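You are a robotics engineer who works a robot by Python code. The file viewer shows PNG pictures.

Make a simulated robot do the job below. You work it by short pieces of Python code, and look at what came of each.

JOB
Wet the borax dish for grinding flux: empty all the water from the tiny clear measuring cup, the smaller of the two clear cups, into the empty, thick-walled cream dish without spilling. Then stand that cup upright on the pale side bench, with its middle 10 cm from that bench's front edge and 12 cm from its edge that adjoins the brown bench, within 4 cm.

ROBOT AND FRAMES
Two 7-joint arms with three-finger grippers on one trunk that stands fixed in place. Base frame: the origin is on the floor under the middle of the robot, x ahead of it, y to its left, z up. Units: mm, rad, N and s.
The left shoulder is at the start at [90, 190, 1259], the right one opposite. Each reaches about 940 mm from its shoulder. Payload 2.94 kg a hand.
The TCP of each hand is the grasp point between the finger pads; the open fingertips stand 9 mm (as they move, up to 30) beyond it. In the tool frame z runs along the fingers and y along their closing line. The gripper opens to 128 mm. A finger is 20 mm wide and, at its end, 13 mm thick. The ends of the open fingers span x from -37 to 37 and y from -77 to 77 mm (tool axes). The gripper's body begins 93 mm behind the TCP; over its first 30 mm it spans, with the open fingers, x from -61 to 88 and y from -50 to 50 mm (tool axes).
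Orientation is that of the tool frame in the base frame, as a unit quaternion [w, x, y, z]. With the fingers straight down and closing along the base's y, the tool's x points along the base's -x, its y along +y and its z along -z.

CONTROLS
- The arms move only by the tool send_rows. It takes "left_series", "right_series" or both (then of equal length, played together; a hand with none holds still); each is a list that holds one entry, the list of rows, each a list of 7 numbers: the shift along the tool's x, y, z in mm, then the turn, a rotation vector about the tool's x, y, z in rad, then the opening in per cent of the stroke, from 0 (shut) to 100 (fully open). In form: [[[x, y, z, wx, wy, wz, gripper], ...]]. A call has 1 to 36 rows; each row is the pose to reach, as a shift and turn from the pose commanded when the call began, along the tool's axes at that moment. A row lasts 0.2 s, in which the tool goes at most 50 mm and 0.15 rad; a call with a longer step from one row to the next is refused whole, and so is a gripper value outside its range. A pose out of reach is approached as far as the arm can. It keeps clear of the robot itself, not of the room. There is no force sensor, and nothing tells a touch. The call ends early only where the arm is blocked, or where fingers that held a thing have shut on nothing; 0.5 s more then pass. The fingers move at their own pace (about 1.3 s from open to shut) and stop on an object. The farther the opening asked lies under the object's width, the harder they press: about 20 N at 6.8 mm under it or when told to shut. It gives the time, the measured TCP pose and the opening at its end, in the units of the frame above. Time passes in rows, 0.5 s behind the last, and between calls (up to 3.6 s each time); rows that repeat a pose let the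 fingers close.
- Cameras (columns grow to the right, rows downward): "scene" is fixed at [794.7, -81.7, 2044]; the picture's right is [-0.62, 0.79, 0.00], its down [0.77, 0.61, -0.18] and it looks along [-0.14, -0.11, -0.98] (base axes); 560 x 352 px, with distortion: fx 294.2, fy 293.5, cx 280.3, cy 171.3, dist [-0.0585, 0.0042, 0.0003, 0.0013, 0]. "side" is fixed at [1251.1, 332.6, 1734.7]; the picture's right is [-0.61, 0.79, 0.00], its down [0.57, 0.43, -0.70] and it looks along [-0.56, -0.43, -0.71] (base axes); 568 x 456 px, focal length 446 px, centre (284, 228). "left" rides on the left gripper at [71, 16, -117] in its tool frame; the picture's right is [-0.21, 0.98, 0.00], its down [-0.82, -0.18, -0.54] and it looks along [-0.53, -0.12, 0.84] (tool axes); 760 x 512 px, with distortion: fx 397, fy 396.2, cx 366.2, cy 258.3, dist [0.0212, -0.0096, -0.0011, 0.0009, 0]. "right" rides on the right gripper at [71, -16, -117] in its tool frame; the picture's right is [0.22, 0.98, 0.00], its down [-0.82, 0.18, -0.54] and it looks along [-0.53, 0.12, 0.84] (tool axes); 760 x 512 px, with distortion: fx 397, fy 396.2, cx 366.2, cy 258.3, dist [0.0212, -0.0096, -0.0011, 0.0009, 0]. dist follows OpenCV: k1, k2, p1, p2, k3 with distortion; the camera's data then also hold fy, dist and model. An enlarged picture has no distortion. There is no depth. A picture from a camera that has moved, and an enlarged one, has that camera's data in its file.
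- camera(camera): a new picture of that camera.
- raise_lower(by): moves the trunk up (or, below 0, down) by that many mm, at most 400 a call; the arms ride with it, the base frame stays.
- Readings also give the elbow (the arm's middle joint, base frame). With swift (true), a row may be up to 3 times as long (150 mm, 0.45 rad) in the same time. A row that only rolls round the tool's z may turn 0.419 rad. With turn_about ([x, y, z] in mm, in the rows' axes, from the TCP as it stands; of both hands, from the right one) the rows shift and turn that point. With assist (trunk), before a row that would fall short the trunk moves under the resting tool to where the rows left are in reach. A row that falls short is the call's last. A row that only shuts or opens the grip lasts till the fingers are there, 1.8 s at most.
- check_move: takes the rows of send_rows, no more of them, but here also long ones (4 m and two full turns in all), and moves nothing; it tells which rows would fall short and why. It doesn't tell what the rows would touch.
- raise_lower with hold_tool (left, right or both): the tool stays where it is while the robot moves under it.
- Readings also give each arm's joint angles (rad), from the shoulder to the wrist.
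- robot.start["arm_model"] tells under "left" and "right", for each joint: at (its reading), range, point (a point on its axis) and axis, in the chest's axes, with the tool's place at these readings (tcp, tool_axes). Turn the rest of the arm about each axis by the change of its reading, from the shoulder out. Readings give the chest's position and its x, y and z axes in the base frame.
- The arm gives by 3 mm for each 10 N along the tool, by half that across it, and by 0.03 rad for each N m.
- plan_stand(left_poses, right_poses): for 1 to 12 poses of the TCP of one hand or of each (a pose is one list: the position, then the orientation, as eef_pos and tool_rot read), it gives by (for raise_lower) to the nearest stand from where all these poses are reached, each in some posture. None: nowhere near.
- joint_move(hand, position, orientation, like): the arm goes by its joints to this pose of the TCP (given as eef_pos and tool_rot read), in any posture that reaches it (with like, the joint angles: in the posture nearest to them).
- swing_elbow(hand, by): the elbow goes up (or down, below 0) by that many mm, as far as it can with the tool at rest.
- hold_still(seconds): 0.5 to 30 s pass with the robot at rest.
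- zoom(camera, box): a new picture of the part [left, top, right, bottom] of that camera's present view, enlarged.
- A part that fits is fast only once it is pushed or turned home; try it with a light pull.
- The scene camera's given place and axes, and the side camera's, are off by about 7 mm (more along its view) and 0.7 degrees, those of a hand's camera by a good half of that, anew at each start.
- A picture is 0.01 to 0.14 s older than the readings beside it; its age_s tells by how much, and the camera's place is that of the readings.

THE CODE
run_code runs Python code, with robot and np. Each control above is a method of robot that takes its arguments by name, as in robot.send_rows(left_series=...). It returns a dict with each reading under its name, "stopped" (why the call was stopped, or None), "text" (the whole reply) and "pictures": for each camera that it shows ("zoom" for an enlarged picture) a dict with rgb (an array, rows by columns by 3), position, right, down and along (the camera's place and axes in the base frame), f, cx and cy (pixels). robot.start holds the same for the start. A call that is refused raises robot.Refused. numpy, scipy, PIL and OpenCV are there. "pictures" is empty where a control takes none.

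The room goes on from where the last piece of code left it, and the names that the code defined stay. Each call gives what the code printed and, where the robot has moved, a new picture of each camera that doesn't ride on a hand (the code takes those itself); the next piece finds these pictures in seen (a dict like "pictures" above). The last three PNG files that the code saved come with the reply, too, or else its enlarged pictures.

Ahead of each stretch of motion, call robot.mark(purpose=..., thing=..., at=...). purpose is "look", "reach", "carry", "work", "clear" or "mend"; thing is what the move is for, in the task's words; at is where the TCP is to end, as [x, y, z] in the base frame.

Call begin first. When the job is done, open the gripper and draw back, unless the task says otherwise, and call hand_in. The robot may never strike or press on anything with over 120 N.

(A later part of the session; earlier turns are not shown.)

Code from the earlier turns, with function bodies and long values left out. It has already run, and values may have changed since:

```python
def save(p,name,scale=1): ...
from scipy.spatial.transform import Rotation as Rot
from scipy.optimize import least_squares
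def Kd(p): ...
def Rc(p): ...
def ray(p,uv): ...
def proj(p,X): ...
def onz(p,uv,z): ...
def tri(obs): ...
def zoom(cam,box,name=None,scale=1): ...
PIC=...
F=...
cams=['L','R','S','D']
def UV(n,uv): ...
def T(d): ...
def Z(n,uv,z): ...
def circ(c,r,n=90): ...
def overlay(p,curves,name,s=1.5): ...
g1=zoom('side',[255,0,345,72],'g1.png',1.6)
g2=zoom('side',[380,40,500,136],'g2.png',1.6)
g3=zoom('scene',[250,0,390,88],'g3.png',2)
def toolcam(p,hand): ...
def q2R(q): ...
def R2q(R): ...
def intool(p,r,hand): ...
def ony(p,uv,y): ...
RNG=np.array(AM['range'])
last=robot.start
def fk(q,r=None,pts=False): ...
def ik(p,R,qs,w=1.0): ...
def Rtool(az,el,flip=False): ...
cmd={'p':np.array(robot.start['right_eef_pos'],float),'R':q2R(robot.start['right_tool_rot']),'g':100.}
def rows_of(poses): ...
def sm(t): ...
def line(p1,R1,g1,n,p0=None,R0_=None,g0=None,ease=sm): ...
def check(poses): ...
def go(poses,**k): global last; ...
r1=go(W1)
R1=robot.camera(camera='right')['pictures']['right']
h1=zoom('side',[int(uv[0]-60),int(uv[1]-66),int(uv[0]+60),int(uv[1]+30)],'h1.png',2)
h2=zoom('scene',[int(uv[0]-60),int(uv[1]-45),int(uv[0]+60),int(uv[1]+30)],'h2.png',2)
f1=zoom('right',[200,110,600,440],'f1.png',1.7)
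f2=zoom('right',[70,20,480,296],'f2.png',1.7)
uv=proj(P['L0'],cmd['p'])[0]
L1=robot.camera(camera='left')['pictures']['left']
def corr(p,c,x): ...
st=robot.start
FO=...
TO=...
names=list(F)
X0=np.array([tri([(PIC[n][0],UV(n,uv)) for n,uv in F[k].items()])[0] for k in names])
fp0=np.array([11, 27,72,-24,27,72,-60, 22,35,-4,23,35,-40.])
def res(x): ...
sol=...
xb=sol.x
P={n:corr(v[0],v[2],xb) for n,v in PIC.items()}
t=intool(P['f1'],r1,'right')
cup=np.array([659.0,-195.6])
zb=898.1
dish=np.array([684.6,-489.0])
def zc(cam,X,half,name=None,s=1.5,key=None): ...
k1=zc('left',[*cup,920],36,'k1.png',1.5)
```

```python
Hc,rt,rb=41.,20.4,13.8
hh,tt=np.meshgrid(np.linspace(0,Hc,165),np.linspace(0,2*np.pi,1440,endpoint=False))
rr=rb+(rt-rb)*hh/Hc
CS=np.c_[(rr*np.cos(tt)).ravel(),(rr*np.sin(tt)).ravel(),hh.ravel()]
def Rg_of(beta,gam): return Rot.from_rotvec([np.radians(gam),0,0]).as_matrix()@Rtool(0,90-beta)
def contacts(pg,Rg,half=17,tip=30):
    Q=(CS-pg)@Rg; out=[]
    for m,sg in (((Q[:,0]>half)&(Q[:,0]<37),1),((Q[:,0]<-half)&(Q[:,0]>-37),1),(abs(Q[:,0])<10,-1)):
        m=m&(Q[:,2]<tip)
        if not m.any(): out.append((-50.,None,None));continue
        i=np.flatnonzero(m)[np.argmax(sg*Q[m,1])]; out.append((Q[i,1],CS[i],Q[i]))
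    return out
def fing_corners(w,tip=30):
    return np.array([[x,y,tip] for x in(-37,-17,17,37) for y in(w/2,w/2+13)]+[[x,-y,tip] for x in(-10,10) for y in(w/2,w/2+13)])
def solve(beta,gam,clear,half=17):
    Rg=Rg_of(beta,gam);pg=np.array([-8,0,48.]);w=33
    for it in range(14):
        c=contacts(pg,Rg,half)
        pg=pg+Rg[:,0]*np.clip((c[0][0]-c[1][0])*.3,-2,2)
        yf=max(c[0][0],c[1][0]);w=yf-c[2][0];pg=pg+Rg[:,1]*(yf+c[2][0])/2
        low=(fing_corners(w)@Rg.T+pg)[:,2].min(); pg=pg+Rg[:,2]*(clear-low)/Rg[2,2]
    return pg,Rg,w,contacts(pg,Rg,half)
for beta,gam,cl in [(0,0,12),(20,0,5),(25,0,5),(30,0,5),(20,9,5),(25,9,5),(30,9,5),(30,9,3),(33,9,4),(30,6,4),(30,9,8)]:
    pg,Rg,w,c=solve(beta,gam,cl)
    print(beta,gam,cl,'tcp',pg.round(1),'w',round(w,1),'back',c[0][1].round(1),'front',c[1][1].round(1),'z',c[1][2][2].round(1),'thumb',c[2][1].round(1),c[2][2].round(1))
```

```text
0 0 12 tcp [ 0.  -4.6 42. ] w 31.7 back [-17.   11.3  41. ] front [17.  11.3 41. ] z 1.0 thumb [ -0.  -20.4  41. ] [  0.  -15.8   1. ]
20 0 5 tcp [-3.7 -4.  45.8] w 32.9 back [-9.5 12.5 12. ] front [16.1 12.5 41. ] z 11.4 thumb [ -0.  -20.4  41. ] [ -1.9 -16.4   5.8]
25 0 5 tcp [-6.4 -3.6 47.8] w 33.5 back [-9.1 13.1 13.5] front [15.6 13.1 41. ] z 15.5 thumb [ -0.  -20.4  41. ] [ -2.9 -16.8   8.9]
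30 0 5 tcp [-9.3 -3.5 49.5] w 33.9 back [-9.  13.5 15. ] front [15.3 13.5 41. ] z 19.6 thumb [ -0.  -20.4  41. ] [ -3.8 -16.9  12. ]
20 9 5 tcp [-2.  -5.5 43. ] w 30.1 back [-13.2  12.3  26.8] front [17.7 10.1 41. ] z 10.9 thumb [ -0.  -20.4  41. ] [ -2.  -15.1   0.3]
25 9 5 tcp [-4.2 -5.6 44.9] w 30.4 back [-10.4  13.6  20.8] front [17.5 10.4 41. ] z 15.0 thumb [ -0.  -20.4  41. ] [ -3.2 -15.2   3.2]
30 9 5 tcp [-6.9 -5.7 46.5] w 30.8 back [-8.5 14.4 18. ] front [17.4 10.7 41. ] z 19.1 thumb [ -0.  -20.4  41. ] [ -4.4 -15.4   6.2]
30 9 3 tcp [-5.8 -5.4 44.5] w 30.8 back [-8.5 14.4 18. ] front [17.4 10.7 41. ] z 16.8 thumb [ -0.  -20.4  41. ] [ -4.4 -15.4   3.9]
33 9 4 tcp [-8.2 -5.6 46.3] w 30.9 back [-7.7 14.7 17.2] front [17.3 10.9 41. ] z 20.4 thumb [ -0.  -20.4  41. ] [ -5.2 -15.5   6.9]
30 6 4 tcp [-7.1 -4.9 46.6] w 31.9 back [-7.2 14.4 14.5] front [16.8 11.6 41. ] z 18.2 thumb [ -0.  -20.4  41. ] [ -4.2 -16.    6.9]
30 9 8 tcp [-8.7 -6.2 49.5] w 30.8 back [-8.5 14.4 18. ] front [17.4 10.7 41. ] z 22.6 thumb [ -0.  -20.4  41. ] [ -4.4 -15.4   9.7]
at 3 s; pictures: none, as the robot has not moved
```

```python
pg,Rg,wg,cg=solve(30,8.5,5);print(pg,wg,[solve(30,8.5,5,h)[2] for h in(18,19)])
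U=np.array([1,-1,0])/2**.5;V=np.array([1,1,0])/2**.5;O=np.array([597.2,-12.7,0]);zp=957.0
target=O+100*U+120*V+[0,0,zp];print(target)
def Rz(a): return Rot.from_rotvec([0,0,np.radians(a)]).as_matrix()
PHI=-20
def cupR(az,th):
    d=np.radians(az+PHI); return Rot.from_rotvec(np.radians(th)*np.array([-np.sin(d),np.cos(d),0])).as_matrix()@Rz(az)
def lipc(): return np.array([rt*np.cos(np.radians(PHI)),rt*np.sin(np.radians(PHI)),Hc])
def from_base(b,az,th=0,g=22):
    Rcu=cupR(az,th); return (np.array(b)+Rcu@pg,Rcu@Rg,g)
def from_lip(l,az,th,g=22):
    return from_base(np.array(l)-cupR(az,th)@lipc(),az,th,g)
# hand hull points
def boxpts(x,y,z,st=8):
    g=[np.linspace(a,b,max(2,int((b-a)/st)+1)) for a,b in(x,y,z)]
    return np.array(np.meshgrid(*g)).reshape(3,-1).T
def handpts(w):
    return {'f+':np.r_[boxpts((17,37),(w/2,w/2+13),(4,30),4),boxpts((16,38),(w/2,w/2+22),(-47,5),4),boxpts((17,37),(16,42),(-100,-47))],
     'f-':np.r_[boxpts((-37,-17),(w/2,w/2+13),(4,30),4),boxpts((-38,-16),(w/2,w/2+22),(-47,5),4),boxpts((-37,-17),(16,42),(-100,-47))],
     'th':np.r_[boxpts((-10,10),(-w/2-13,-w/2),(4,30),4),boxpts((-11,11),(-w/2-22,-w/2),(-100,5),4)],
     'body':boxpts((-45,45),(-45,45),(-180,-93)),'box':boxpts((-70,-45),(-22,22),(-170,-112)),'cam':boxpts((45,92),(-38,8),(-160,-108)),'wrist':boxpts((-52,52),(-52,52),(-290,-180))}
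CYL=[('jar',752,-293.4,33,963),('flux',818.8,-332.5,26,992),('3rd',870,-372,32,1020),('bottle',950,-424,38,1060),('cone',815,-573,17,966),('torch',615,-746,40,1075),('bigcup',865,-470,38,990),('burs',757,-392,45,932),('dish',*dish,47,917.5),('pan',567,-315.5,96,951),('ringdish',535,-640,50,915)]
def uvz(X): return np.c_[(X-O)@U,(X-O)@V,X[:,2]]
BOX=[('board',(117,269),(-312,-160),970),('mat',(24,326),(-381,-150),908.5),('pale',(0,640),(0,900),957),('bench',(0,640),(-1500,0),898),('pliers',(330,450),(-420,-320),910)]
def dist(X):
    o={}
    for n,x,y,r,zt in CYL:
        a=np.hypot(X[:,0]-x,X[:,1]-y)-r;b=X[:,2]-zt;o[n]=(np.hypot(a.clip(0),b.clip(0))+np.minimum(np.maximum(a,b),0)).min()
    Q=uvz(X)
    for n,u,v,zt in BOX:
        d=np.c_[np.maximum(u[0]-Q[:,0],Q[:,0]-u[1]),np.maximum(v[0]-Q[:,1],Q[:,1]-v[1]),Q[:,2]-zt]
        o[n]=(np.linalg.norm(d.clip(0),axis=1)+np.minimum(d.max(1),0)).min()
    o['shelf']=np.hypot((423-Q[:,0]).clip(0),(1400-Q[:,2]).clip(0)).min()
    return o
def clearance(p,R,w=31,withcup=True):
    parts=handpts(w)
    if withcup: parts['cup']=(CS[::397]-pg)@Rg
    L=[(round(float(d),1),k,n) for k,X in parts.items() for n,d in dist(p+X@R.T).items()]
    return sorted(L)[:3]
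def sim(poses,q=None,withcup=True):
    q=np.array(last['right_joint angles']) if q is None else q
    for p,R,g in poses:
        q,e=ik(p,R,q);print(p.round(),q.round(2),round(e,1),fk(q,pts=True)[2][3].round(),clearance(p,R,max(31,g*1.28),withcup))
AZG=-50
for AZP in(-105,-120,-135):
    way=[from_base([*cup,zb],AZG,g=42),from_base([*cup,1000],AZG,g=42),from_lip([*dish,1040],AZP,0,42),from_lip([*dish,975],AZP,30,42),from_lip([*dish,955],AZP,55,42),from_lip([*dish,945],AZP,80,42),from_lip([*dish,948],AZP,105,42),from_lip([*dish,1040],AZP,0,42),from_base(target+[0,0,50],-20,g=42),from_base(target,-20,g=42)]
    print(AZP);check(way);sim(way)
```

```text
[-7.066 -5.613 46.706] 30.93513935749705 [np.float64(29.957405477318623), np.float64(28.861882616156635)]
[752.763   1.442 957.   ]
-105
right hand would fall short: row 1, 2, 3, 4, 6, 7, 8, 9, 10 (row 1: joint 1, 2 at its end (1 is at the shoulder); short by 121.0 mm and 0.297 rad; another posture of the arm reaches the last pose; with assist the robot looks for a place from which the rows are in reach)
[ 650. -194.  945.] [-1.1   2.52  1.26  1.87  1.09 -1.05  2.18] 71.0 [ 319. -427. 1333.] [(0.1, 'cup', 'bench'), (1.5, 'th', 'pan'), (6.8, 'f+', 'bench')]
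[ 650. -194. 1047.] [-1.1   2.52  1.5   1.83  1.19 -1.29  2.05] 41.7 [ 320. -424. 1340.] [(52.7, 'th', 'board'), (61.3, 'th', 'pan'), (64.3, 'cup', 'pan')]
[ 693. -464. 1046.] [-1.1   2.52  1.31  1.19  1.43 -1.42  2.26] 44.0 [ 319. -426. 1334.] [(77.8, 'f+', 'burs'), (79.4, 'cup', 'burs'), (81.5, 'cup', 'dish')]
[ 689. -469.  993.] [-1.1   2.47  1.1   1.1   1.92 -0.93  2.13] 0.0 [ 306. -442. 1331.] [(25.7, 'cup', 'dish'), (34.4, 'th', 'dish'), (36.2, 'cup', 'burs')]
[ 684. -477.  979.] [-1.1   2.34  0.91  1.16  2.67 -0.57  1.6 ] 0.0 [ 268. -476. 1332.] [(17.7, 'th', 'dish'), (19.7, 'cup', 'dish'), (30.9, 'f-', 'dish')]
[ 678. -486.  971.] [-1.1   2.15  0.97  1.41  2.81 -0.38  1.53] 82.3 [ 210. -512. 1340.] [(14.5, 'th', 'dish'), (18.4, 'f-', 'dish'), (26.9, 'cup', 'dish')]
[ 671. -494.  971.] [-1.1   2.01  1.05  1.6   2.81 -0.23  1.66] 179.9 [ 166. -530. 1343.] [(10.0, 'box', 'pliers'), (11.4, 'box', 'ringdish'), (20.6, 'f-', 'dish')]
[ 693. -464. 1046.] [-1.1   2.52  1.31  1.19  1.43 -1.42  2.26] 44.0 [ 319. -426. 1334.] [(77.8, 'f+', 'burs'), (79.4, 'cup', 'burs'), (81.5, 'cup', 'dish')]
[ 744.   -1. 1054.] [-1.1   2.52  1.53  1.85  1.19 -0.86  1.61] 165.0 [ 320. -423. 1340.] [(50.0, 'cup', 'pale'), (56.7, 'f+', 'pale'), (60.2, 'th', 'pale')]
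[ 744.   -1. 1004.] [-1.1   2.52  1.44  1.86  1.14 -0.79  1.66] 176.3 [ 320. -424. 1338.] [(0.0, 'cup', 'pale'), (6.7, 'f+', 'pale'), (10.2, 'th', 'pale')]
-120
right hand would fall short: row 1, 2, 3, 4, 6, 7, 8, 9, 10 (row 1: joint 1, 2 at its end (1 is at the shoulder); short by 121.0 mm and 0.297 rad; another posture of the arm reaches the last pose; with assist the robot looks for a place from which the rows are in reach)
[ 650. -194.  945.] [-1.1   2.52  1.26  1.87  1.09 -1.05  2.18] 71.0 [ 319. -427. 1333.] [(0.1, 'cup', 'bench'), (1.5, 'th', 'pan'), (6.8, 'f+', 'bench')]
[ 650. -194. 1047.] [-1.1   2.52  1.5   1.83  1.19 -1.29  2.05] 41.7 [ 320. -424. 1340.] [(52.7, 'th', 'board'), (61.3, 'th', 'pan'), (64.3, 'cup', 'pan')]
[ 699. -467. 1046.] [-1.1   2.52  1.32  1.15  1.49 -1.48  2.45] 71.2 [ 319. -426. 1334.] [(78.9, 'f+', 'bigcup'), (79.5, 'cup', 'burs'), (81.4, 'f+', 'burs')]
[ 694. -471.  993.] [-1.1   2.52  1.1   1.05  1.87 -0.99  2.42] 1.0 [ 318. -429. 1328.] [(25.7, 'cup', 'dish'), (34.4, 'th', 'dish'), (36.2, 'cup', 'burs')]
[ 687. -477.  979.] [-1.1   2.31  0.98  1.28  2.18 -0.47  2.26] 0.0 [ 260. -481. 1335.] [(17.7, 'th', 'dish'), (19.7, 'cup', 'dish'), (30.9, 'f-', 'dish')]
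[ 679. -484.  971.] [-1.1   2.23  0.74  1.5   1.62  0.26  2.95] 38.0 [ 232. -501. 1333.] [(14.5, 'th', 'dish'), (18.4, 'f-', 'dish'), (26.9, 'cup', 'dish')]
[ 670. -491.  971.] [-1.1   2.35  0.43  1.51  1.87  0.94  2.95] 56.8 [ 263. -482. 1324.] [(10.0, 'box', 'pliers'), (20.6, 'f-', 'dish'), (22.0, 'box', 'bench')]
[ 699. -467. 1046.] [-1.1   2.52  1.32  1.15  1.49 -1.48  2.45] 71.2 [ 319. -426. 1334.] [(78.9, 'f+', 'bigcup'), (79.5, 'cup', 'burs'), (81.4, 'f+', 'burs')]
[ 744.   -1. 1054.] [-1.1   2.52  1.53  1.85  1.19 -0.86  1.61] 165.0 [ 320. -423. 1340.] [(50.0, 'cup', 'pale'), (56.7, 'f+', 'pale'), (60.2, 'th', 'pale')]
[ 744.   -1. 1004.] [-1.1   2.52  1.44  1.86  1.14 -0.79  1.66] 176.3 [ 320. -424. 1338.] [(0.0, 'cup', 'pale'), (6.7, 'f+', 'pale'), (10.2, 'th', 'pale')]
-135
right hand would fall short: row 1, 2, 3, 4, 8, 9, 10 (row 1: joint 1, 2 at its end (1 is at the shoulder); short by 121.0 mm and 0.297 rad; another posture of the arm reaches the last pose; with assist the robot looks for a place from which the rows are in reach)
[ 650. -194.  945.] [-1.1   2.52  1.26  1.87  1.09 -1.05  2.18] 71.0 [ 319. -427. 1333.] [(0.1, 'cup', 'bench'), (1.5, 'th', 'pan'), (6.8, 'f+', 'bench')]
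[ 650. -194. 1047.] [-1.1   2.52  1.5   1.83  1.19 -1.29  2.05] 41.7 [ 320. -424. 1340.] [(52.7, 'th', 'board'), (61.3, 'th', 'pan'), (64.3, 'cup', 'pan')]
[ 704. -471. 1046.] [-1.1   2.52  1.32  1.09  1.56 -1.54  2.63] 95.6 [ 319. -426. 1335.] [(73.6, 'wrist', 'shelf'), (77.2, 'f+', 'bigcup'), (80.6, 'cup', 'burs')]
[ 698. -474.  993.] [-1.1   2.52  1.12  1.07  1.79 -1.04  2.72] 14.9 [ 318. -429. 1329.] [(25.7, 'cup', 'dish'), (34.4, 'th', 'dish'), (39.1, 'cup', 'burs')]
[ 690. -478.  979.] [-1.1   2.32  1.02  1.35  1.71 -0.51  2.93] 0.0 [ 264. -478. 1336.] [(17.7, 'th', 'dish'), (19.7, 'cup', 'dish'), (30.9, 'f-', 'dish')]
[ 680. -483.  971.] [-1.04  2.26  0.69  1.51  2.18  0.21  2.61] 0.0 [ 241. -494. 1339.] [(14.5, 'th', 'dish'), (18.4, 'f-', 'dish'), (26.9, 'cup', 'dish')]
[ 670. -487.  971.] [-1.1   2.42  0.39  1.51  2.13  0.97  2.95] 10.6 [ 283. -466. 1321.] [(11.6, 'box', 'mat'), (15.6, 'box', 'pliers'), (20.6, 'f-', 'dish')]
[ 704. -471. 1046.] [-1.1   2.52  1.32  1.09  1.56 -1.54  2.63] 95.6 [ 319. -426. 1335.] [(73.6, 'wrist', 'shelf'), (77.2, 'f+', 'bigcup'), (80.6, 'cup', 'burs')]
[ 744.   -1. 1054.] [-1.1   2.52  1.53  1.85  1.19 -0.86  1.61] 165.0 [ 320. -423. 1340.] [(50.0, 'cup', 'pale'), (56.7, 'f+', 'pale'), (60.2, 'th', 'pale')]
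[ 744.   -1. 1004.] [-1.1   2.52  1.44  1.86  1.14 -0.79  1.66] 176.3 [ 320. -424. 1338.] [(0.0, 'cup', 'pale'), (6.7, 'f+', 'pale'), (10.2, 'th', 'pale')]
at 3 s; pictures: scene, side
```

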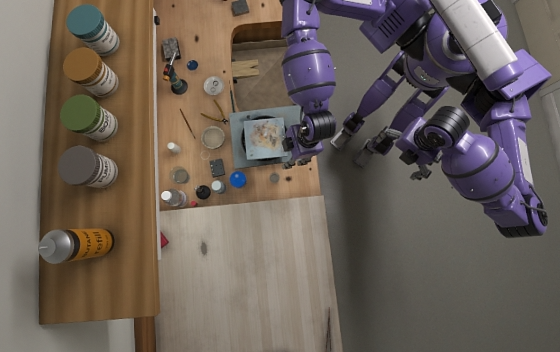

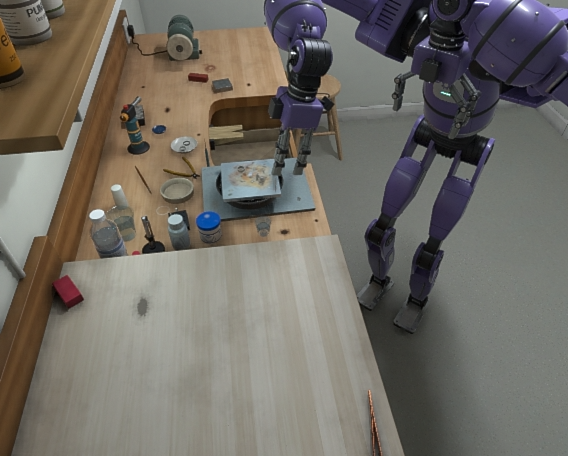

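```python
obs=[('aS',(513,265)),('aS',(882,260)),('aS',(690,86)),('aS',(715,439)),('aD',(190,285)),('aD',(685,255)),('aD',(450,436)),('f2',(787,400)),('f2',(760,500)),('f2',(704,570)),('aL',(0,280)),('bD',(887,350))]
def rp(x): return [np.linalg.norm(Z(n,u,x[2])[:2]-x[:2])-x[3] for n,u in obs]
s=least_squares(rp,[567,-315,948,93]);print(s.x,s.fun.round(1))
pan=s.x
overlay(P['aD'],[(circ(pan[:3],pan[3],120),'red')],'o1.png',2)
CYL=[c for c in CYL if c[0]!='pan']+[('pan',pan[0],pan[1],pan[3]+.5,950.5)]
def path(AZG,AZP,AZT):
    w=[from_base([*cup,zb],AZG,g=33),from_base([*cup,1000],AZG)]
    for t in(.33,.66): w.append(from_base([*(cup+(dish-cup)*t),1000],AZG+(AZP-AZG)*t))
    w+=[from_lip([*dish,z],AZP,th) for z,th in[(1020,10),(975,30),(960,45),(952,60),(946,75),(946,90),(948,105)]]
    return w
def chain(poses,q):
    Q=[];E=[]
    for p,R,g in poses:
        q,e=ik(p,R,q);Q.append(q);E.append(e)
    return np.array(Q),np.array(E)
for qs in ([1.4,0.95,-1.0,1.72,0.75,-1.7,1.7],[1.4,0.95,-1.0,1.72,0.75-np.pi,1.7,1.7-np.pi]):
  for AZP in(-105,-120):
    print(qs,AZP);w=path(-50,AZP,-20);sim(w,np.array(qs))
  sim([from_base(target,a) for a in(-50,-30,-10,10)],np.array(qs))
```

```text
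1.73  0.87 -1.88  1.99] 0.0 [ 358. -429. 1189.] [(30.0, 'cup', 'board'), (41.9, 'th', 'board'), (49.5, 'cup', 'pan')]
[ 670. -383. 1047.] [ 1.42  1.13 -0.77  1.52  0.86 -1.89  2.06] 0.0 [ 349. -442. 1197.] [(49.8, 'cup', 'board'), (53.3, 'th', 'board'), (55.8, 'cup', 'pan')]
[ 692. -465. 1030.] [ 1.4   1.13 -0.68  1.2   0.9  -1.77  2.13] 0.0 [ 346. -444. 1196.] [(63.4, 'cup', 'dish'), (64.6, 'cup', 'burs'), (64.8, 'f+', 'burs')]
[ 689. -469.  993.] [ 1.15  1.21 -0.45  1.3   1.1  -1.5   2.16] 0.0 [ 293. -484. 1169.] [(25.7, 'cup', 'dish'), (36.2, 'cup', 'burs'), (37.8, 'th', 'dish')]
[ 686. -473.  982.] [ 0.95  1.24 -0.26  1.32  1.26 -1.31  2.11] 0.0 [ 254. -503. 1149.] [(18.6, 'cup', 'dish'), (24.9, 'th', 'dish'), (33.1, 'cup', 'burs')]
[ 683. -478.  977.] [ 0.77  1.2  -0.05  1.31  1.43 -1.17  1.99] 0.0 [ 221. -510. 1120.] [(19.9, 'th', 'dish'), (20.0, 'cup', 'dish'), (23.1, 'f-', 'dish')]
[ 679. -484.  972.] [ 0.66  1.09  0.14  1.25  1.61 -1.1   1.81] 0.0 [ 199. -502. 1082.] [(15.6, 'f-', 'dish'), (18.0, 'th', 'dish'), (24.3, 'cup', 'dish')]
[ 675. -489.  971.] [ 0.63  0.97  0.3   1.15  1.78 -1.11  1.61] 0.0 [ 193. -483. 1045.] [(15.0, 'f-', 'dish'), (22.8, 'th', 'dish'), (28.6, 'cup', 'dish')]
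[ 671. -494.  971.] [ 0.65  0.86  0.43  1.    1.94 -1.19  1.43] 0.0 [ 200. -459. 1018.] [(10.0, 'box', 'pliers'), (11.4, 'box', 'ringdish'), (17.3, 'f-', 'dish')]
[1.4, 0.95, -1.0, 1.72, 0.75, -1.7, 1.7] -120
[ 650. -194.  945.] [ 1.33  0.95 -0.92  1.81  0.72 -1.69  1.93] 0.0 [ 363. -402. 1134.] [(0.1, 'cup', 'bench'), (5.9, 'f+', 'bench'), (11.1, 'th', 'bench')]
[ 650. -194. 1047.] [ 1.47  1.   -0.83  1.86  0.86 -1.84  1.89] 0.0 [ 377. -404. 1181.] [(61.7, 'th', 'board'), (67.7, 'cup', 'board'), (68.4, 'cup', 'pan')]
[ 660. -287. 1047.] [ 1.44  1.05 -0.79  1.69  0.86 -1.93  2.05] 0.0 [ 365. -420. 1187.] [(30.0, 'cup', 'board'), (41.9, 'th', 'board'), (49.5, 'cup', 'pan')]
[ 671. -382. 1047.] [ 1.47  1.08 -0.79  1.42  0.86 -1.96  2.18] 0.0 [ 364. -425. 1198.] [(49.8, 'cup', 'board'), (51.3, 'th', 'board'), (55.8, 'cup', 'pan')]
[ 698. -468. 1030.] [ 1.49  1.05 -0.72  1.02  0.87 -1.83  2.29] 0.0 [ 371. -417. 1202.] [(63.4, 'cup', 'dish'), (64.7, 'cup', 'burs'), (66.9, 'f+', 'burs')]
[ 694. -471.  993.] [ 1.2   1.18 -0.49  1.26  1.02 -1.56  2.42] 0.0 [ 308. -472. 1169.] [(25.7, 'cup', 'dish'), (36.2, 'cup', 'burs'), (37.8, 'th', 'dish')]
[ 690. -474.  982.] [ 0.97  1.23 -0.29  1.38  1.14 -1.32  2.45] 0.0 [ 258. -501. 1149.] [(18.6, 'cup', 'dish'), (24.9, 'th', 'dish'), (32.3, 'cup', 'burs')]
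[ 685. -478.  977.] [ 0.73  1.22 -0.08  1.44  1.24 -1.09  2.4 ] 0.0 [ 210. -515. 1122.] [(19.9, 'th', 'dish'), (20.0, 'cup', 'dish'), (23.1, 'f-', 'dish')]
[ 680. -482.  972.] [ 0.56  1.12  0.12  1.46  1.37 -0.9   2.25] 0.0 [ 171. -512. 1081.] [(15.6, 'f-', 'dish'), (18.0, 'th', 'dish'), (24.3, 'cup', 'dish')]
[ 675. -487.  971.] [ 0.48  0.96  0.29  1.42  1.56 -0.81  2.  ] 0.0 [ 149. -488. 1031.] [(15.0, 'f-', 'dish'), (22.8, 'th', 'dish'), (28.6, 'cup', 'dish')]
[ 670. -491.  971.] [ 0.49  0.77  0.46  1.34  1.77 -0.84  1.7 ] 0.0 [ 147. -446.  982.] [(10.0, 'box', 'pliers'), (17.3, 'f-', 'dish'), (22.0, 'box', 'bench')]
[ 744.    3. 1004.] [ 1.71  0.44 -1.    1.17  0.7  -1.72  1.86] 0.0 [ 444. -195. 1175.] [(0.0, 'cup', 'pale'), (5.0, 'f+', 'pale'), (11.9, 'th', 'pale')]
[ 744.    0. 1004.] [ 1.65  0.57 -1.    1.35  0.76 -1.57  1.6 ] 0.0 [ 439. -246. 1170.] [(0.0, 'cup', 'pale'), (5.0, 'f+', 'pale'), (11.9, 'th', 'pale')]
[ 745.   -3. 1004.] [ 1.61  0.67 -0.99  1.45  0.86 -1.4   1.27] 0.0 [ 430. -287. 1169.] [(0.0, 'cup', 'pale'), (5.0, 'f+', 'pale'), (11.9, 'th', 'pale')]
[ 747.   -5. 1004.] [ 1.58  0.74 -0.95  1.45  1.02 -1.25  0.86] 0.0 [ 421. -314. 1168.] [(0.0, 'cup', 'pale'), (5.0, 'f+', 'pale'), (11.9, 'th', 'pale')]
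[1.4, 0.95, -1.0, 1.72, -2.391592653589793, 1.7, -1.4415926535897932] -105
[ 650. -194.  945.] [ 1.33  0.95 -0.92  1.81 -2.42  1.69 -1.21] 0.0 [ 363. -402. 1135.] [(0.1, 'cup', 'bench'), (5.9, 'f+', 'bench'), (11.1, 'th', 'bench')]
[ 650. -194. 1047.] [ 1.47  1.   -0.83  1.86 -2.28  1.84 -1.26] 0.0 [ 377. -404. 1182.] [(61.7, 'th', 'board'), (67.7, 'cup', 'board'), (68.4, 'cup', 'pan')]
[ 660. -288. 1047.] [ 1.43  1.08 -0.79  1.73 -2.27  1.88 -1.15] 0.0 [ 358. -429. 1189.] [(30.0, 'cup', 'board'), (41.9, 'th', 'board'), (49.5, 'cup', 'pan')]
[ 670. -383. 1047.] [ 1.42  1.13 -0.77  1.52 -2.28  1.89 -1.08] 0.0 [ 349. -442. 1197.] [(49.8, 'cup', 'board'), (53.3, 'th', 'board'), (55.8, 'cup', 'pan')]
[ 692. -465. 1030.] [ 1.4   1.13 -0.68  1.2  -2.24  1.77 -1.02] 0.0 [ 346. -444. 1196.] [(63.4, 'cup', 'dish'), (64.6, 'cup', 'burs'), (64.8, 'f+', 'burs')]
[ 689. -469.  993.] [ 1.15  1.21 -0.45  1.3  -2.04  1.5  -0.98] 0.0 [ 293. -484. 1169.] [(25.7, 'cup', 'dish'), (36.2, 'cup', 'burs'), (37.8, 'th', 'dish')]
[ 686. -473.  982.] [ 0.95  1.24 -0.26  1.32 -1.88  1.31 -1.03] 0.0 [ 254. -503. 1149.] [(18.6, 'cup', 'dish'), (24.9, 'th', 'dish'), (33.1, 'cup', 'burs')]
[ 683. -478.  977.] [ 0.77  1.2  -0.05  1.31 -1.71  1.17 -1.15] 0.0 [ 221. -510. 1120.] [(19.9, 'th', 'dish'), (20.0, 'cup', 'dish'), (23.1, 'f-', 'dish')]
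[ 679. -484.  972.] [ 0.66  1.09  0.14  1.24 -1.53  1.1  -1.34] 0.0 [ 199. -502. 1082.] [(15.6, 'f-', 'dish'), (18.0, 'th', 'dish'), (24.3, 'cup', 'dish')]
[ 675. -489.  971.] [ 0.63  0.97  0.3   1.15 -1.36  1.11 -1.53] 0.0 [ 193. -483. 1045.] [(15.0, 'f-', 'dish'), (22.8, 'th', 'dish'), (28.6, 'cup', 'dish')]
[ 671. -494.  971.] [ 0.65  0.86  0.43  1.   -1.2   1.19 -1.71] 0.0 [ 200. -459. 1018.] [(10.0, 'box', 'pliers'), (11.4, 'box', 'ringdish'), (17.3, 'f-', 'dish')]
[1.4, 0.95, -1.0, 1.72, -2.391592653589793, 1.7, -1.4415926535897932] -120
[ 650. -194.  945.] [ 1.33  0.95 -0.92  1.81 -2.42  1.69 -1.21] 0.0 [ 363. -402. 1135.] [(0.1, 'cup', 'bench'), (5.9, 'f+', 'bench'), (11.1, 'th', 'bench')]
[ 650. -194. 1047.] [ 1.47  1.   -0.83  1.86 -2.28  1.84 -1.26] 0.0 [ 377. -404. 1182.] [(61.7, 'th', 'board'), (67.7, 'cup', 'board'), (68.4, 'cup', 'pan')]
[ 660. -287. 1047.] [ 1.44  1.05 -0.79  1.69 -2.28  1.93 -1.09] 0.0 [ 365. -420. 1187.] [(30.0, 'cup', 'board'), (41.9, 'th', 'board'), (49.5, 'cup', 'pan')]
[ 671. -382. 1047.] [ 1.47  1.08 -0.79  1.42 -2.28  1.96 -0.96] 0.0 [ 364. -425. 1198.] [(49.8, 'cup', 'board'), (51.3, 'th', 'board'), (55.8, 'cup', 'pan')]
[ 698. -468. 1030.] [ 1.49  1.05 -0.72  1.02 -2.27  1.83 -0.85] 0.0 [ 371. -417. 1202.] [(63.4, 'cup', 'dish'), (64.7, 'cup', 'burs'), (66.9, 'f+', 'burs')]
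[ 694. -471.  993.] [ 1.2   1.18 -0.49  1.26 -2.12  1.56 -0.72] 0.0 [ 308. -472. 1169.] [(25.7, 'cup', 'dish'), (36.2, 'cup', 'burs'), (37.8, 'th', 'dish')]
[ 690. -474.  982.] [ 0.97  1.23 -0.29  1.38 -2.01  1.32 -0.7 ] 0.0 [ 258. -501. 1149.] [(18.6, 'cup', 'dish'), (24.9, 'th', 'dish'), (32.3, 'cup', 'burs')]
[ 685. -478.  977.] [ 0.73  1.22 -0.08  1.44 -1.9   1.09 -0.74] 0.0 [ 210. -515. 1122.] [(19.9, 'th', 'dish'), (20.0, 'cup', 'dish'), (23.1, 'f-', 'dish')]
[ 680. -482.  972.] [ 0.56  1.12  0.12  1.46 -1.77  0.9  -0.89] 0.0 [ 171. -512. 1081.] [(15.6, 'f-', 'dish'), (18.0, 'th', 'dish'), (24.3, 'cup', 'dish')]
[ 675. -487.  971.] [ 0.48  0.96  0.29  1.42 -1.58  0.81 -1.14] 0.0 [ 149. -488. 1031.] [(15.0, 'f-', 'dish'), (22.8, 'th', 'dish'), (28.6, 'cup', 'dish')]
[ 670. -491.  971.] [ 0.49  0.77  0.46  1.34 -1.38  0.84 -1.44] 0.0 [ 148. -446.  982.] [(10.0, 'box', 'pliers'), (17.3, 'f-', 'dish'), (22.0, 'box', 'bench')]
[ 744.    3. 1004.] [ 1.71  0.44 -1.    1.17 -2.44  1.72 -1.28] 0.0 [ 444. -195. 1175.] [(0.0, 'cup', 'pale'), (5.0, 'f+', 'pale'), (11.9, 'th', 'pale')]
[ 744.    0. 1004.] [ 1.66  0.57 -1.    1.35 -2.38  1.57 -1.54] 0.0 [ 439. -246. 1170.] [(0.0, 'cup', 'pale'), (5.0, 'f+', 'pale'), (11.9, 'th', 'pale')]
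[ 745.   -3. 1004.] [ 1.61  0.67 -0.99  1.45 -2.29  1.4  -1.87] 0.0 [ 430. -287. 1169.] [(0.0, 'cup', 'pale'), (5.0, 'f+', 'pale'), (11.9, 'th', 'pale')]
[ 747.   -5. 1004.] [ 1.58  0.74 -0.95  1.45 -2.12  1.25 -2.28] 0.0 [ 421. -314. 1168.] [(0.0, 'cup', 'pale'), (5.0, 'f+', 'pale'), (11.9, 'th', 'pale')]
at 3 s; pictures: o1.png
```

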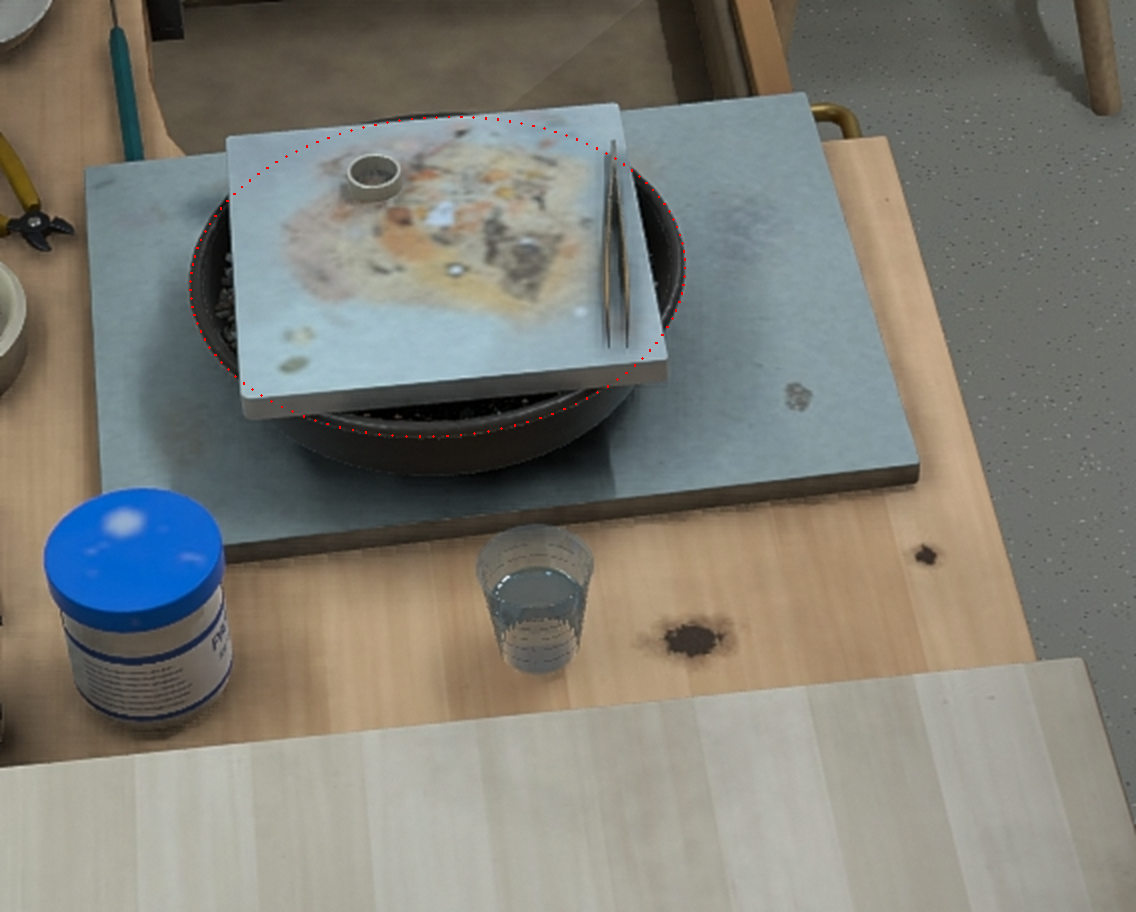

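```python
print(pan)
qn=np.array(last['right_joint angles'])
AZG=-50
pG,RG,_=from_base([*cup,zb],AZG)
pre=pG-RG[:,2]*125
print(pG,pre)
def ikq1(p,R,qs,q1):
    def f(x):
        q=np.r_[q1,x];a,b=fk(q); return np.r_[a-p,300*Rot.from_matrix(b@R.T).as_rotvec()]
    s=least_squares(f,qs[1:]);return np.r_[q1,s.x],np.linalg.norm(s.fun)
q=qn.copy()
for q1 in np.arange(-0.7,2.3,0.2):
    q,e=ikq1(cmd['p'],cmd['R'],q,q1);print(q.round(2),round(e,1),fk(q,pts=True)[2][3].round())
q=np.array([1.33,0.95,-0.92,1.81,0.72,-1.69,1.93])
for q1 in (1.2,1.4,1.6,1.8):
    q,e=ikq1(pre,RG,q,q1);print('goal',q.round(2),round(e,1),fk(q,pts=True)[2][3].round())
    print([fk(qn+(q-qn)*t)[0].round().astype(int).tolist() for t in np.linspace(0,1,7)])
for az in(-40,-45,-50,-55,-60):
    p,R,_=from_base([*cup,zb],az);print(az,[(k,n,round(d,1)) for k,X in handpts(44).items() for n,d in dist(p+X@R.T).items() if d<30])
```

```text
[ 565.637 -317.978  948.494   92.696]
[ 650.158 -193.796  944.806] [ 597.727 -156.203 1051.87 ]
[-0.7   2.56  1.19  1.76  1.77 -1.28  1.59] 0.0 [ 310. -392. 1416.]
[-0.5   2.63  0.91  1.77  1.91 -1.14  1.55] 0.0 [ 300. -366. 1454.]
[-0.3   2.78  0.6   1.78  2.14 -0.95  1.44] 0.0 [ 288. -318. 1498.]
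[-0.1   3.33  0.    1.8   3.17 -0.63  0.67] 2.3 [ 260. -134. 1538.]
[ 0.1   3.28  0.    2.01  3.09 -0.53  0.74] 62.6 [ 202. -147. 1573.]
[ 0.3   3.15  0.    2.18  2.85 -0.5   0.91] 120.1 [ 142. -196. 1596.]
[ 0.5   2.37  0.    2.3   1.94 -0.81  1.44] 164.4 [ 120. -454. 1495.]
[ 0.7   1.32 -0.    2.29  1.26 -1.6   1.46] 158.2 [ 196. -531. 1155.]
[ 0.9   0.73 -0.    2.22  0.78 -2.16  1.25] 116.7 [ 281. -396. 1013.]
[ 1.1   0.5  -0.    2.07  0.49 -2.42  1.08] 59.1 [ 342. -306. 1013.]
[ 1.3   0.65 -0.18  1.9   0.78 -2.41  1.32] 0.0 [ 385. -326. 1087.]
[ 1.5   1.06 -0.65  1.91  1.28 -1.99  1.63] 0.0 [ 371. -418. 1207.]
[ 1.7   1.2  -0.96  1.92  1.43 -1.78  1.68] 0.0 [ 360. -435. 1273.]
[ 1.9   1.27 -1.24  1.92  1.52 -1.63  1.69] 0.0 [ 351. -436. 1322.]
[ 2.1   1.29 -1.51  1.92  1.59 -1.49  1.7 ] 0.0 [ 344. -430. 1363.]
goal [ 1.2   0.59 -0.38  2.01  0.38 -2.27  1.59] 0.0 [ 365. -313. 1046.]
[[578, -186, 1105], [572, -394, 1192], [512, -536, 1190], [479, -577, 1111], [506, -509, 1024], [566, -355, 997], [598, -156, 1052]]
goal [ 1.4   0.9  -0.74  2.02  0.81 -2.04  1.97] 0.0 [ 381. -382. 1147.]
[[578, -186, 1105], [571, -372, 1183], [521, -496, 1183], [495, -528, 1115], [520, -463, 1041], [570, -325, 1015], [598, -156, 1052]]
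goal [ 1.6   1.04 -1.02  2.02  0.99 -1.86  2.13] 0.0 [ 386. -401. 1219.]
[[578, -186, 1105], [572, -364, 1181], [526, -482, 1181], [506, -506, 1115], [532, -436, 1045], [575, -303, 1022], [598, -156, 1052]]
goal [ 1.8   1.11 -1.28  2.03  1.1  -1.7   2.22] 0.0 [ 386. -402. 1277.]
[[578, -186, 1105], [573, -363, 1181], [530, -477, 1179], [515, -493, 1111], [542, -413, 1043], [579, -281, 1023], [598, -156, 1052]]
-40 [('f+', 'bench', np.float64(6.1)), ('th', 'pan', np.float64(10.0)), ('th', 'board', np.float64(17.0)), ('th', 'mat', np.float64(25.5)), ('th', 'bench', np.float64(11.0))]
-45 [('f+', 'bench', np.float64(6.1)), ('th', 'pan', np.float64(10.8)), ('th', 'board', np.float64(20.3)), ('th', 'mat', np.float64(26.1)), ('th', 'bench', np.float64(11.0))]
-50 [('f+', 'bench', np.float64(6.1)), ('th', 'pan', np.float64(11.7)), ('th', 'board', np.float64(21.8)), ('th', 'mat', np.float64(27.0)), ('th', 'bench', np.float64(11.0))]
-55 [('f+', 'bench', np.float64(6.1)), ('th', 'pan', np.float64(12.7)), ('th', 'board', np.float64(23.5)), ('th', 'mat', np.float64(27.0)), ('th', 'bench', np.float64(11.0))]
-60 [('f+', 'bench', np.float64(6.1)), ('th', 'pan', np.float64(14.3)), ('th', 'board', np.float64(25.5)), ('th', 'mat', np.float64(26.3)), ('th', 'bench', np.float64(11.0))]
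at 3 s; pictures: none, as the robot has not moved
```

```python
AZG=-47
pG,RG,_=from_base([*cup,zb],AZG)
pre=pG-RG[:,2]*155
qg,e=ikq1(pre,RG,np.array([1.7,1.05,-1.1,2.0,1.0,-1.8,2.1]),1.75);print(pre,qg,e)
robot.mark(purpose='reach',thing='tiny clear measuring cup',at=pre.tolist())
try:
    r2=robot.joint_move(hand='right',position=pre.tolist(),orientation=[float(a) for a in R2q(RG)],like=qg.tolist());last=r2
    print(r2['text']);cmd.update(p=pre,R=RG)
except robot.Refused as ex: print('refused',ex)
```

```text
[ 582.71  -151.113 1077.565] [ 1.75   1.114 -1.145  2.089  1.112 -1.788  2.165] 2.669051235045968e-13
refused it found no way there; nothing moved
at 3 s; pictures: scene, side
```

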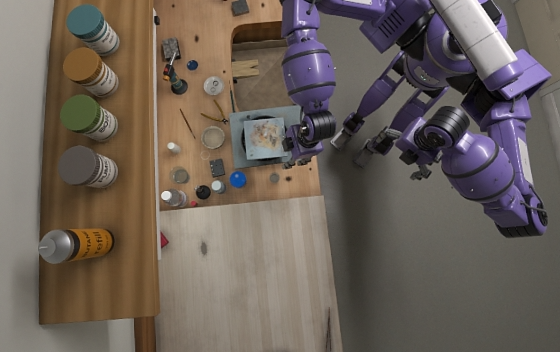

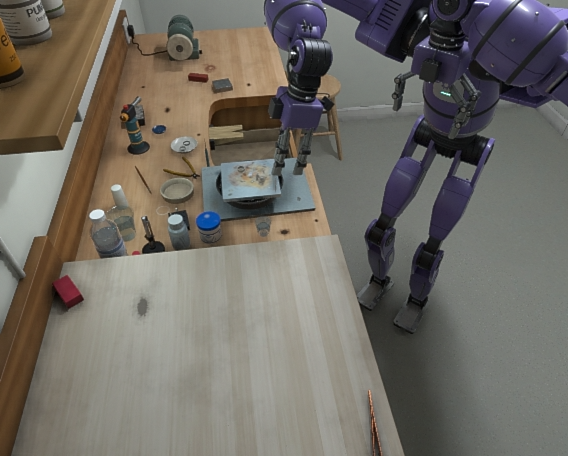

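```python
from scipy.optimize import minimize
def seg(a,b,n=9):
    o=[fk(a+(b-a)*t,pts=True) for t in np.linspace(0,1,n)]
    return np.array([x[0] for x in o]),np.array([x[2][5] for x in o]),np.array([x[2][3] for x in o]),[x[1] for x in o]
def plen(A): return np.linalg.norm(np.diff(A,axis=0),axis=1).sum()
def devi(A):
    d=A[-1]-A[0];t=((A-A[0])@d/(d@d)).clip(0,1);return np.linalg.norm(A-A[0]-np.outer(t,d),axis=1).max(),min(A[0,2],A[-1,2])-A[:,2].min()
def cost(qm,qg):
    c=0
    for a,b in((qn,qm),(qm,qg)):
        A,W,E,_=seg(a,b);dv,sk=devi(A)
        c+=plen(A)+.7*plen(W)+.3*plen(E)+25*np.linalg.norm(b-a)+5*max(0,sk-20)+3*max(0,dv-120)+5*max(0,1070-A[:,2].min())
    return c
for q1 in(1.6,1.8,2.0):
    qg,e=ikq1(pre,RG,np.array([1.7,1.05,-1.1,2.0,1.0,-1.8,2.1]),q1)
    for qm0 in([0.6,2.3,0,2.1,1.9,-1,1.5],[0.8,1.2,0,2.1,1.2,-1.6,1.5]):
        s=minimize(cost,qm0,args=(qg,),bounds=[(a+.06,b-.06) for a,b in RNG],method='L-BFGS-B',options={'maxiter':35})
        print(q1,qg.round(2),'qm',s.x.round(2),round(s.fun))
        for a,b in((qn,s.x),(s.x,qg)):
            A,W,E,_=seg(a,b);print('   ',np.round(devi(A)),round(plen(A)),A[::2].round().astype(int).tolist(),W[-1].round(),E[-1].round())
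```

```text
1.6 [ 1.6   1.05 -0.95  2.08  1.03 -1.91  2.09] qm [ 0.74  1.94 -0.12  2.39  1.51 -0.77  1.86] 1092
    [96.  0.] 234 [[578, -186, 1105], [576, -251, 1159], [558, -285, 1182], [536, -270, 1179], [509, -201, 1172]] [ 362. -282. 1341.] [ 139. -533. 1368.]
    [57.  8.] 188 [[509, -201, 1172], [536, -230, 1134], [558, -224, 1094], [573, -193, 1071], [583, -151, 1078]] [ 479.  -85. 1281.] [ 384. -403. 1223.]
1.6 [ 1.6   1.05 -0.95  2.08  1.03 -1.91  2.09] qm [ 0.72  1.95 -0.09  2.39  1.5  -0.77  1.64] 1093
    [94.  0.] 231 [[578, -186, 1105], [577, -250, 1158], [559, -284, 1182], [537, -269, 1180], [510, -202, 1173]] [ 361. -281. 1341.] [ 138. -533. 1370.]
    [59.  8.] 192 [[510, -202, 1173], [537, -233, 1136], [558, -226, 1095], [573, -194, 1071], [583, -151, 1078]] [ 479.  -85. 1281.] [ 384. -403. 1223.]
1.8 [ 1.8   1.13 -1.21  2.09  1.13 -1.75  2.18] qm [ 0.71  1.93 -0.05  2.4   1.47 -0.83  1.59] 1083
    [94.  0.] 234 [[578, -186, 1105], [576, -251, 1160], [556, -286, 1185], [534, -272, 1184], [509, -205, 1177]] [ 357. -276. 1346.] [ 141. -535. 1364.]
    [47.  8.] 182 [[509, -205, 1177], [535, -229, 1139], [555, -214, 1097], [569, -181, 1072], [583, -151, 1078]] [ 479.  -85. 1281.] [ 381. -408. 1282.]
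1.8 [ 1.8   1.13 -1.21  2.09  1.13 -1.75  2.18] qm [ 0.67  1.9   0.01  2.4   1.46 -0.86  1.66] 1083
    [93.  0.] 233 [[578, -186, 1105], [575, -251, 1160], [555, -284, 1185], [533, -270, 1185], [508, -204, 1179]] [ 355. -275. 1347.] [ 142. -537. 1357.]
    [48.  8.] 184 [[508, -204, 1179], [534, -229, 1140], [554, -214, 1098], [569, -180, 1072], [583, -151, 1078]] [ 479.  -85. 1281.] [ 381. -408. 1282.]
2.0 [ 2.    1.16 -1.46  2.09  1.21 -1.61  2.25] qm [ 0.72  1.93 -0.03  2.42  1.4  -0.89  1.59] 1090
    [89.  0.] 237 [[578, -186, 1105], [576, -253, 1164], [557, -289, 1192], [536, -277, 1193], [512, -212, 1187]] [ 350. -271. 1352.] [ 140. -534. 1365.]
    [38.  8.] 181 [[512, -212, 1187], [538, -229, 1146], [556, -203, 1101], [568, -167, 1073], [583, -151, 1078]] [ 479.  -85. 1281.] [ 377. -402. 1332.]
2.0 [ 2.    1.16 -1.46  2.09  1.21 -1.61  2.25] qm [ 0.71  1.93 -0.01  2.42  1.42 -0.89  1.71] 1089
    [87.  0.] 233 [[578, -186, 1105], [575, -251, 1164], [556, -286, 1192], [534, -275, 1194], [510, -212, 1188]] [ 350. -270. 1355.] [ 140. -534. 1367.]
    [39.  8.] 184 [[510, -212, 1188], [536, -230, 1147], [555, -204, 1102], [567, -168, 1073], [583, -151, 1078]] [ 479.  -85. 1281.] [ 377. -402. 1332.]
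at 3 s; pictures: none, as the robot has not moved
```

```python
qg,e=ikq1(pre,RG,np.array([1.7,1.05,-1.1,2.0,1.0,-1.8,2.1]),1.85)
qm=np.array([0.78,1.9,-0.15,2.33,1.48,-0.9,1.75])
for a,b in((qn,qm),(qm,qg)):
    A,W,E,_=seg(a,b);print(np.round(devi(A)),A[::2].round().astype(int).tolist())
pm,Rm=fk(qm)
robot.mark(purpose='reach',thing='tiny clear measuring cup',at=pre.tolist())
try:
    r2=robot.joint_move(hand='right',position=pm.tolist(),orientation=[float(a) for a in R2q(Rm)],like=qm.tolist());last=r2
    print(r2['text']);cmd.update(p=pm,R=q2R(R2q(Rm)))
    r2=robot.joint_move(hand='right',position=pre.tolist(),orientation=[float(a) for a in R2q(RG)],like=qg.tolist());last=r2
    print(r2['text']);cmd.update(p=pre,R=RG)
except robot.Refused as ex: print('refused',ex)
```

```text
[84.  0.] [[578, -186, 1105], [578, -266, 1164], [559, -312, 1188], [542, -306, 1181], [527, -239, 1166]]
[42.  9.] [[527, -239, 1166], [545, -246, 1125], [559, -220, 1088], [570, -182, 1068], [583, -151, 1078]]
clock: 6.6
left_eef_pos: [407.0, 67.4, 1222.2]
left_tool_rot: [0.0, -0.001, 1.0, 0.0]
left_width: 127.9
left_joint angles: [1.948, 1.063, -0.796, 2.128, -1.134, 1.93, -1.518]
left_elbow: [396.1, 379.0, 1328.3]
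right_eef_pos: [525.7, -238.1, 1166.5]
right_tool_rot: [0.275, 0.315, 0.879, 0.23]
right_width: 53.7
right_joint angles: [0.623, 1.932, -0.005, 2.327, 1.485, -0.871, 1.759]
right_elbow: [144.0, -536.0, 1364.0]
trunk travel left (down, up): [-455.0, 92.0]
chest position: [40.7, -0.5, 1248.7]
chest axes: [[0.9155, 0.0, -0.4023], [0.0, 1.0, 0.0001], [0.4023, -0.0001, 0.9155]]
refused it found no way there; nothing moved
at 7 s; pictures: scene, side
```

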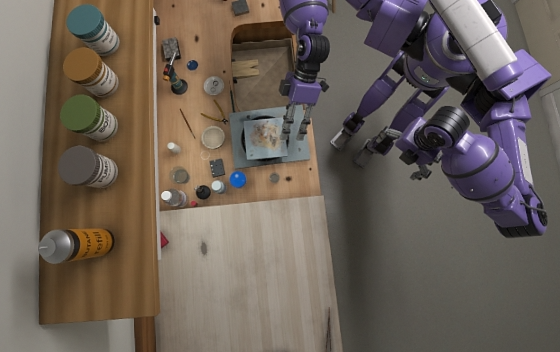

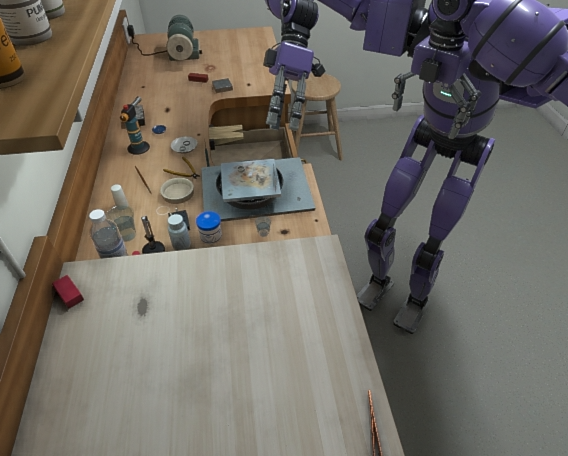

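```python
qn=np.array(last['right_joint angles'])
for az in(-47,-35):
  pG,RG,_=from_base([*cup,zb],az)
  for back in(155,110,70):
    w=line(pG-RG[:,2]*back,RG,42,10)+[(pG-RG[:,2]*back/2,RG,42),(pG,RG,42)]
    print(az,back,end=' ');check(w)
```

```text
-47 155 every row is in reach
-47 110 every row is in reach
-47 70 every row is in reach
-35 155 every row is in reach
-35 110 every row is in reach
-35 70 every row is in reach
at 7 s; pictures: scene, side
```

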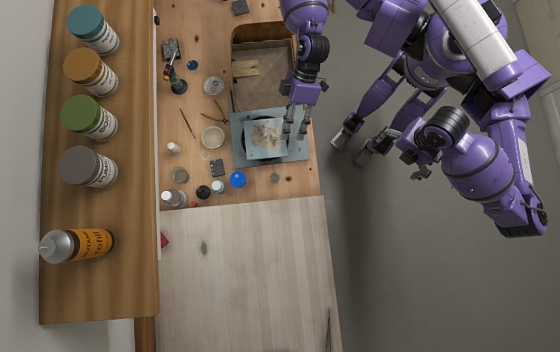

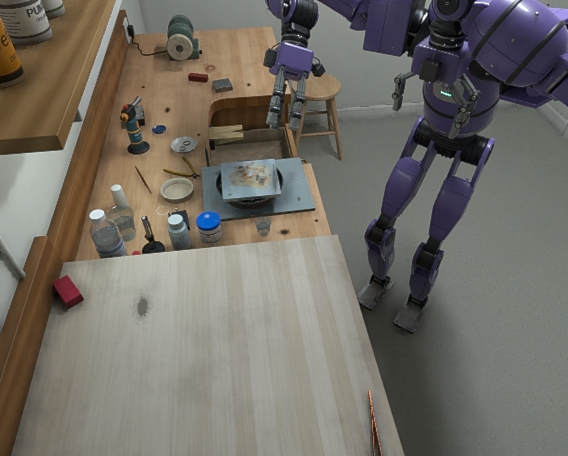

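```python
AZG=-47
pG,RG,_=from_base([*cup,zb],AZG)
def bez(pts,t):
    pts=[np.array(p,float) for p in pts]
    while len(pts)>1: pts=[a+(b-a)*t for a,b in zip(pts,pts[1:])]
    return pts[0]
pre=pG-RG[:,2]*50
n=14;rv=Rot.from_matrix(RG@cmd['R'].T).as_rotvec()
W2=[(bez([cmd['p'],pG-RG[:,2]*125,pre],sm(i/n)),Rot.from_rotvec(rv*sm(min(1,i/(n-1)))).as_matrix()@cmd['R'],42 if i<3 else 35) for i in range(1,n+1)]
for p,R,g in W2[5:]: print(p.round(),clearance(p,R,45,False))
for AZP in(-95,-105,-115,-125):
    w=path(AZG,AZP,0)
    w=W2[1::2]+w+[from_lip([*dish,970],AZP,70),from_lip([*dish,1010],AZP+10,35),from_base([690,-380,1020],-70),from_base([720,-200,1020],-35),from_base(target+[0,0,40],-5),from_base(target,-5)]
    print(AZP,len(w),end=' ');check(w)
```

```text
[ 576. -192. 1084.] [(71.1, 'th', 'board'), (91.8, 'th', 'pan'), (103.2, 'f+', 'board')]
[ 587. -184. 1064.] [(53.5, 'th', 'board'), (75.1, 'th', 'pan'), (93.3, 'f+', 'board')]
[ 597. -179. 1046.] [(39.8, 'th', 'board'), (60.6, 'th', 'pan'), (87.8, 'f+', 'board')]
[ 606. -177. 1029.] [(31.4, 'th', 'board'), (48.7, 'th', 'pan'), (75.4, 'f+', 'pale')]
[ 614. -176. 1015.] [(29.1, 'th', 'board'), (39.4, 'th', 'pan'), (63.7, 'f+', 'pale')]
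[ 620. -177. 1003.] [(24.3, 'th', 'board'), (32.2, 'th', 'pan'), (57.5, 'f+', 'pale')]
[ 625. -178.  995.] [(21.7, 'th', 'board'), (27.0, 'th', 'pan'), (53.9, 'f+', 'pale')]
[ 627. -180.  990.] [(21.2, 'th', 'board'), (23.8, 'th', 'pan'), (50.4, 'th', 'mat')]
[ 628. -180.  988.] [(21.0, 'th', 'board'), (22.7, 'th', 'pan'), (48.9, 'th', 'mat')]
-95 24 every row is in reach
-105 24 every row is in reach
-115 24 every row is in reach
-125 24 every row is in reach
at 7 s; pictures: scene, side
```

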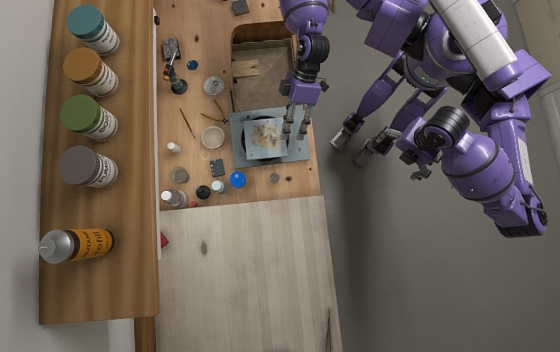

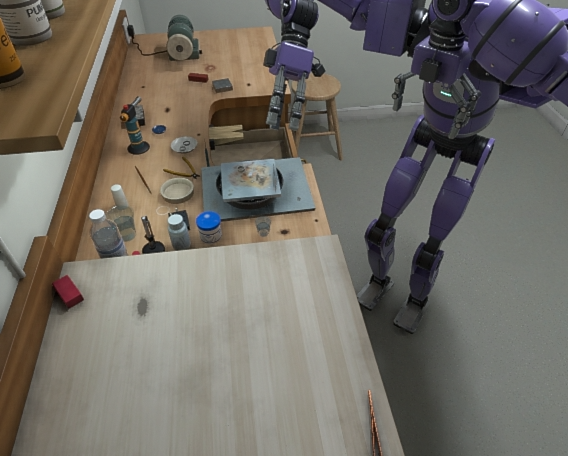

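```python
robot.mark(purpose='reach',thing='tiny clear measuring cup',at=pre.tolist())
r3=go(W2)
def padlines(r):
    R=q2R(r['right_tool_rot']);p=np.array(r['right_eef_pos']);w=r['right_width']/2
    tip=30-(70.4-np.sqrt(70.4**2-(w+13.5-27)**2))
    o=[]
    for x0,x1,y in((17,37,w),(-37,-17,w),(-10,10,-w)):
        c=np.array([[x0,y,0],[x0,y,tip],[x1,y,tip],[x1,y,0]])
        o+=[a+(b-a)*t for a,b in zip(c,c[1:]) for t in np.linspace(0,1,12)]
    return p+np.array(o)@R.T
def views(cv,X,hl=55,hs=30,hr=150):
    for cam,h,nm,s in(('left',hl,'v1',1.5),('side',hs,'v2',1.8),('right',hr,'v3',1.5)):
        p=zc(cam,X,h,nm+'.png',s);overlay(p,cv,nm+'.png',s)
views([(circ([*cup,939.1],20.4,60),'red'),(circ([*cup,zb],13.8,60),'yellow'),(padlines(r3),'lime')],[*cup,945])
```

```text
clock: 9.7
left_eef_pos: [406.9, 67.5, 1222.2]
left_tool_rot: [0.0, -0.001, 1.0, 0.0]
left_width: 127.9
left_joint angles: [1.951, 1.063, -0.796, 2.128, -1.134, 1.93, -1.518]
left_elbow: [394.9, 380.1, 1326.9]
right_eef_pos: [626.6, -178.9, 987.6]
right_tool_rot: [0.267, 0.399, 0.876, -0.037]
right_width: 44.6
right_joint angles: [1.372, 0.993, -0.89, 1.939, 0.787, -1.773, 1.93]
right_elbow: [364.3, -407.4, 1152.6]
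right joints allow a turn about the tool's z of: [1.396, -1.571]
trunk travel left (down, up): [-455.0, 92.0]
chest position: [42.3, 0.2, 1247.3]
chest axes: [[0.9152, 0.0, -0.4031], [0.0, 1.0, 0.0], [0.4031, 0.0, 0.9152]]
stopped None err [-1.745  1.442 -0.032] [-0.002 -0.003  0.005]
at 10 s; pictures: scene, side, v1.png, v2.png, v3.png
```

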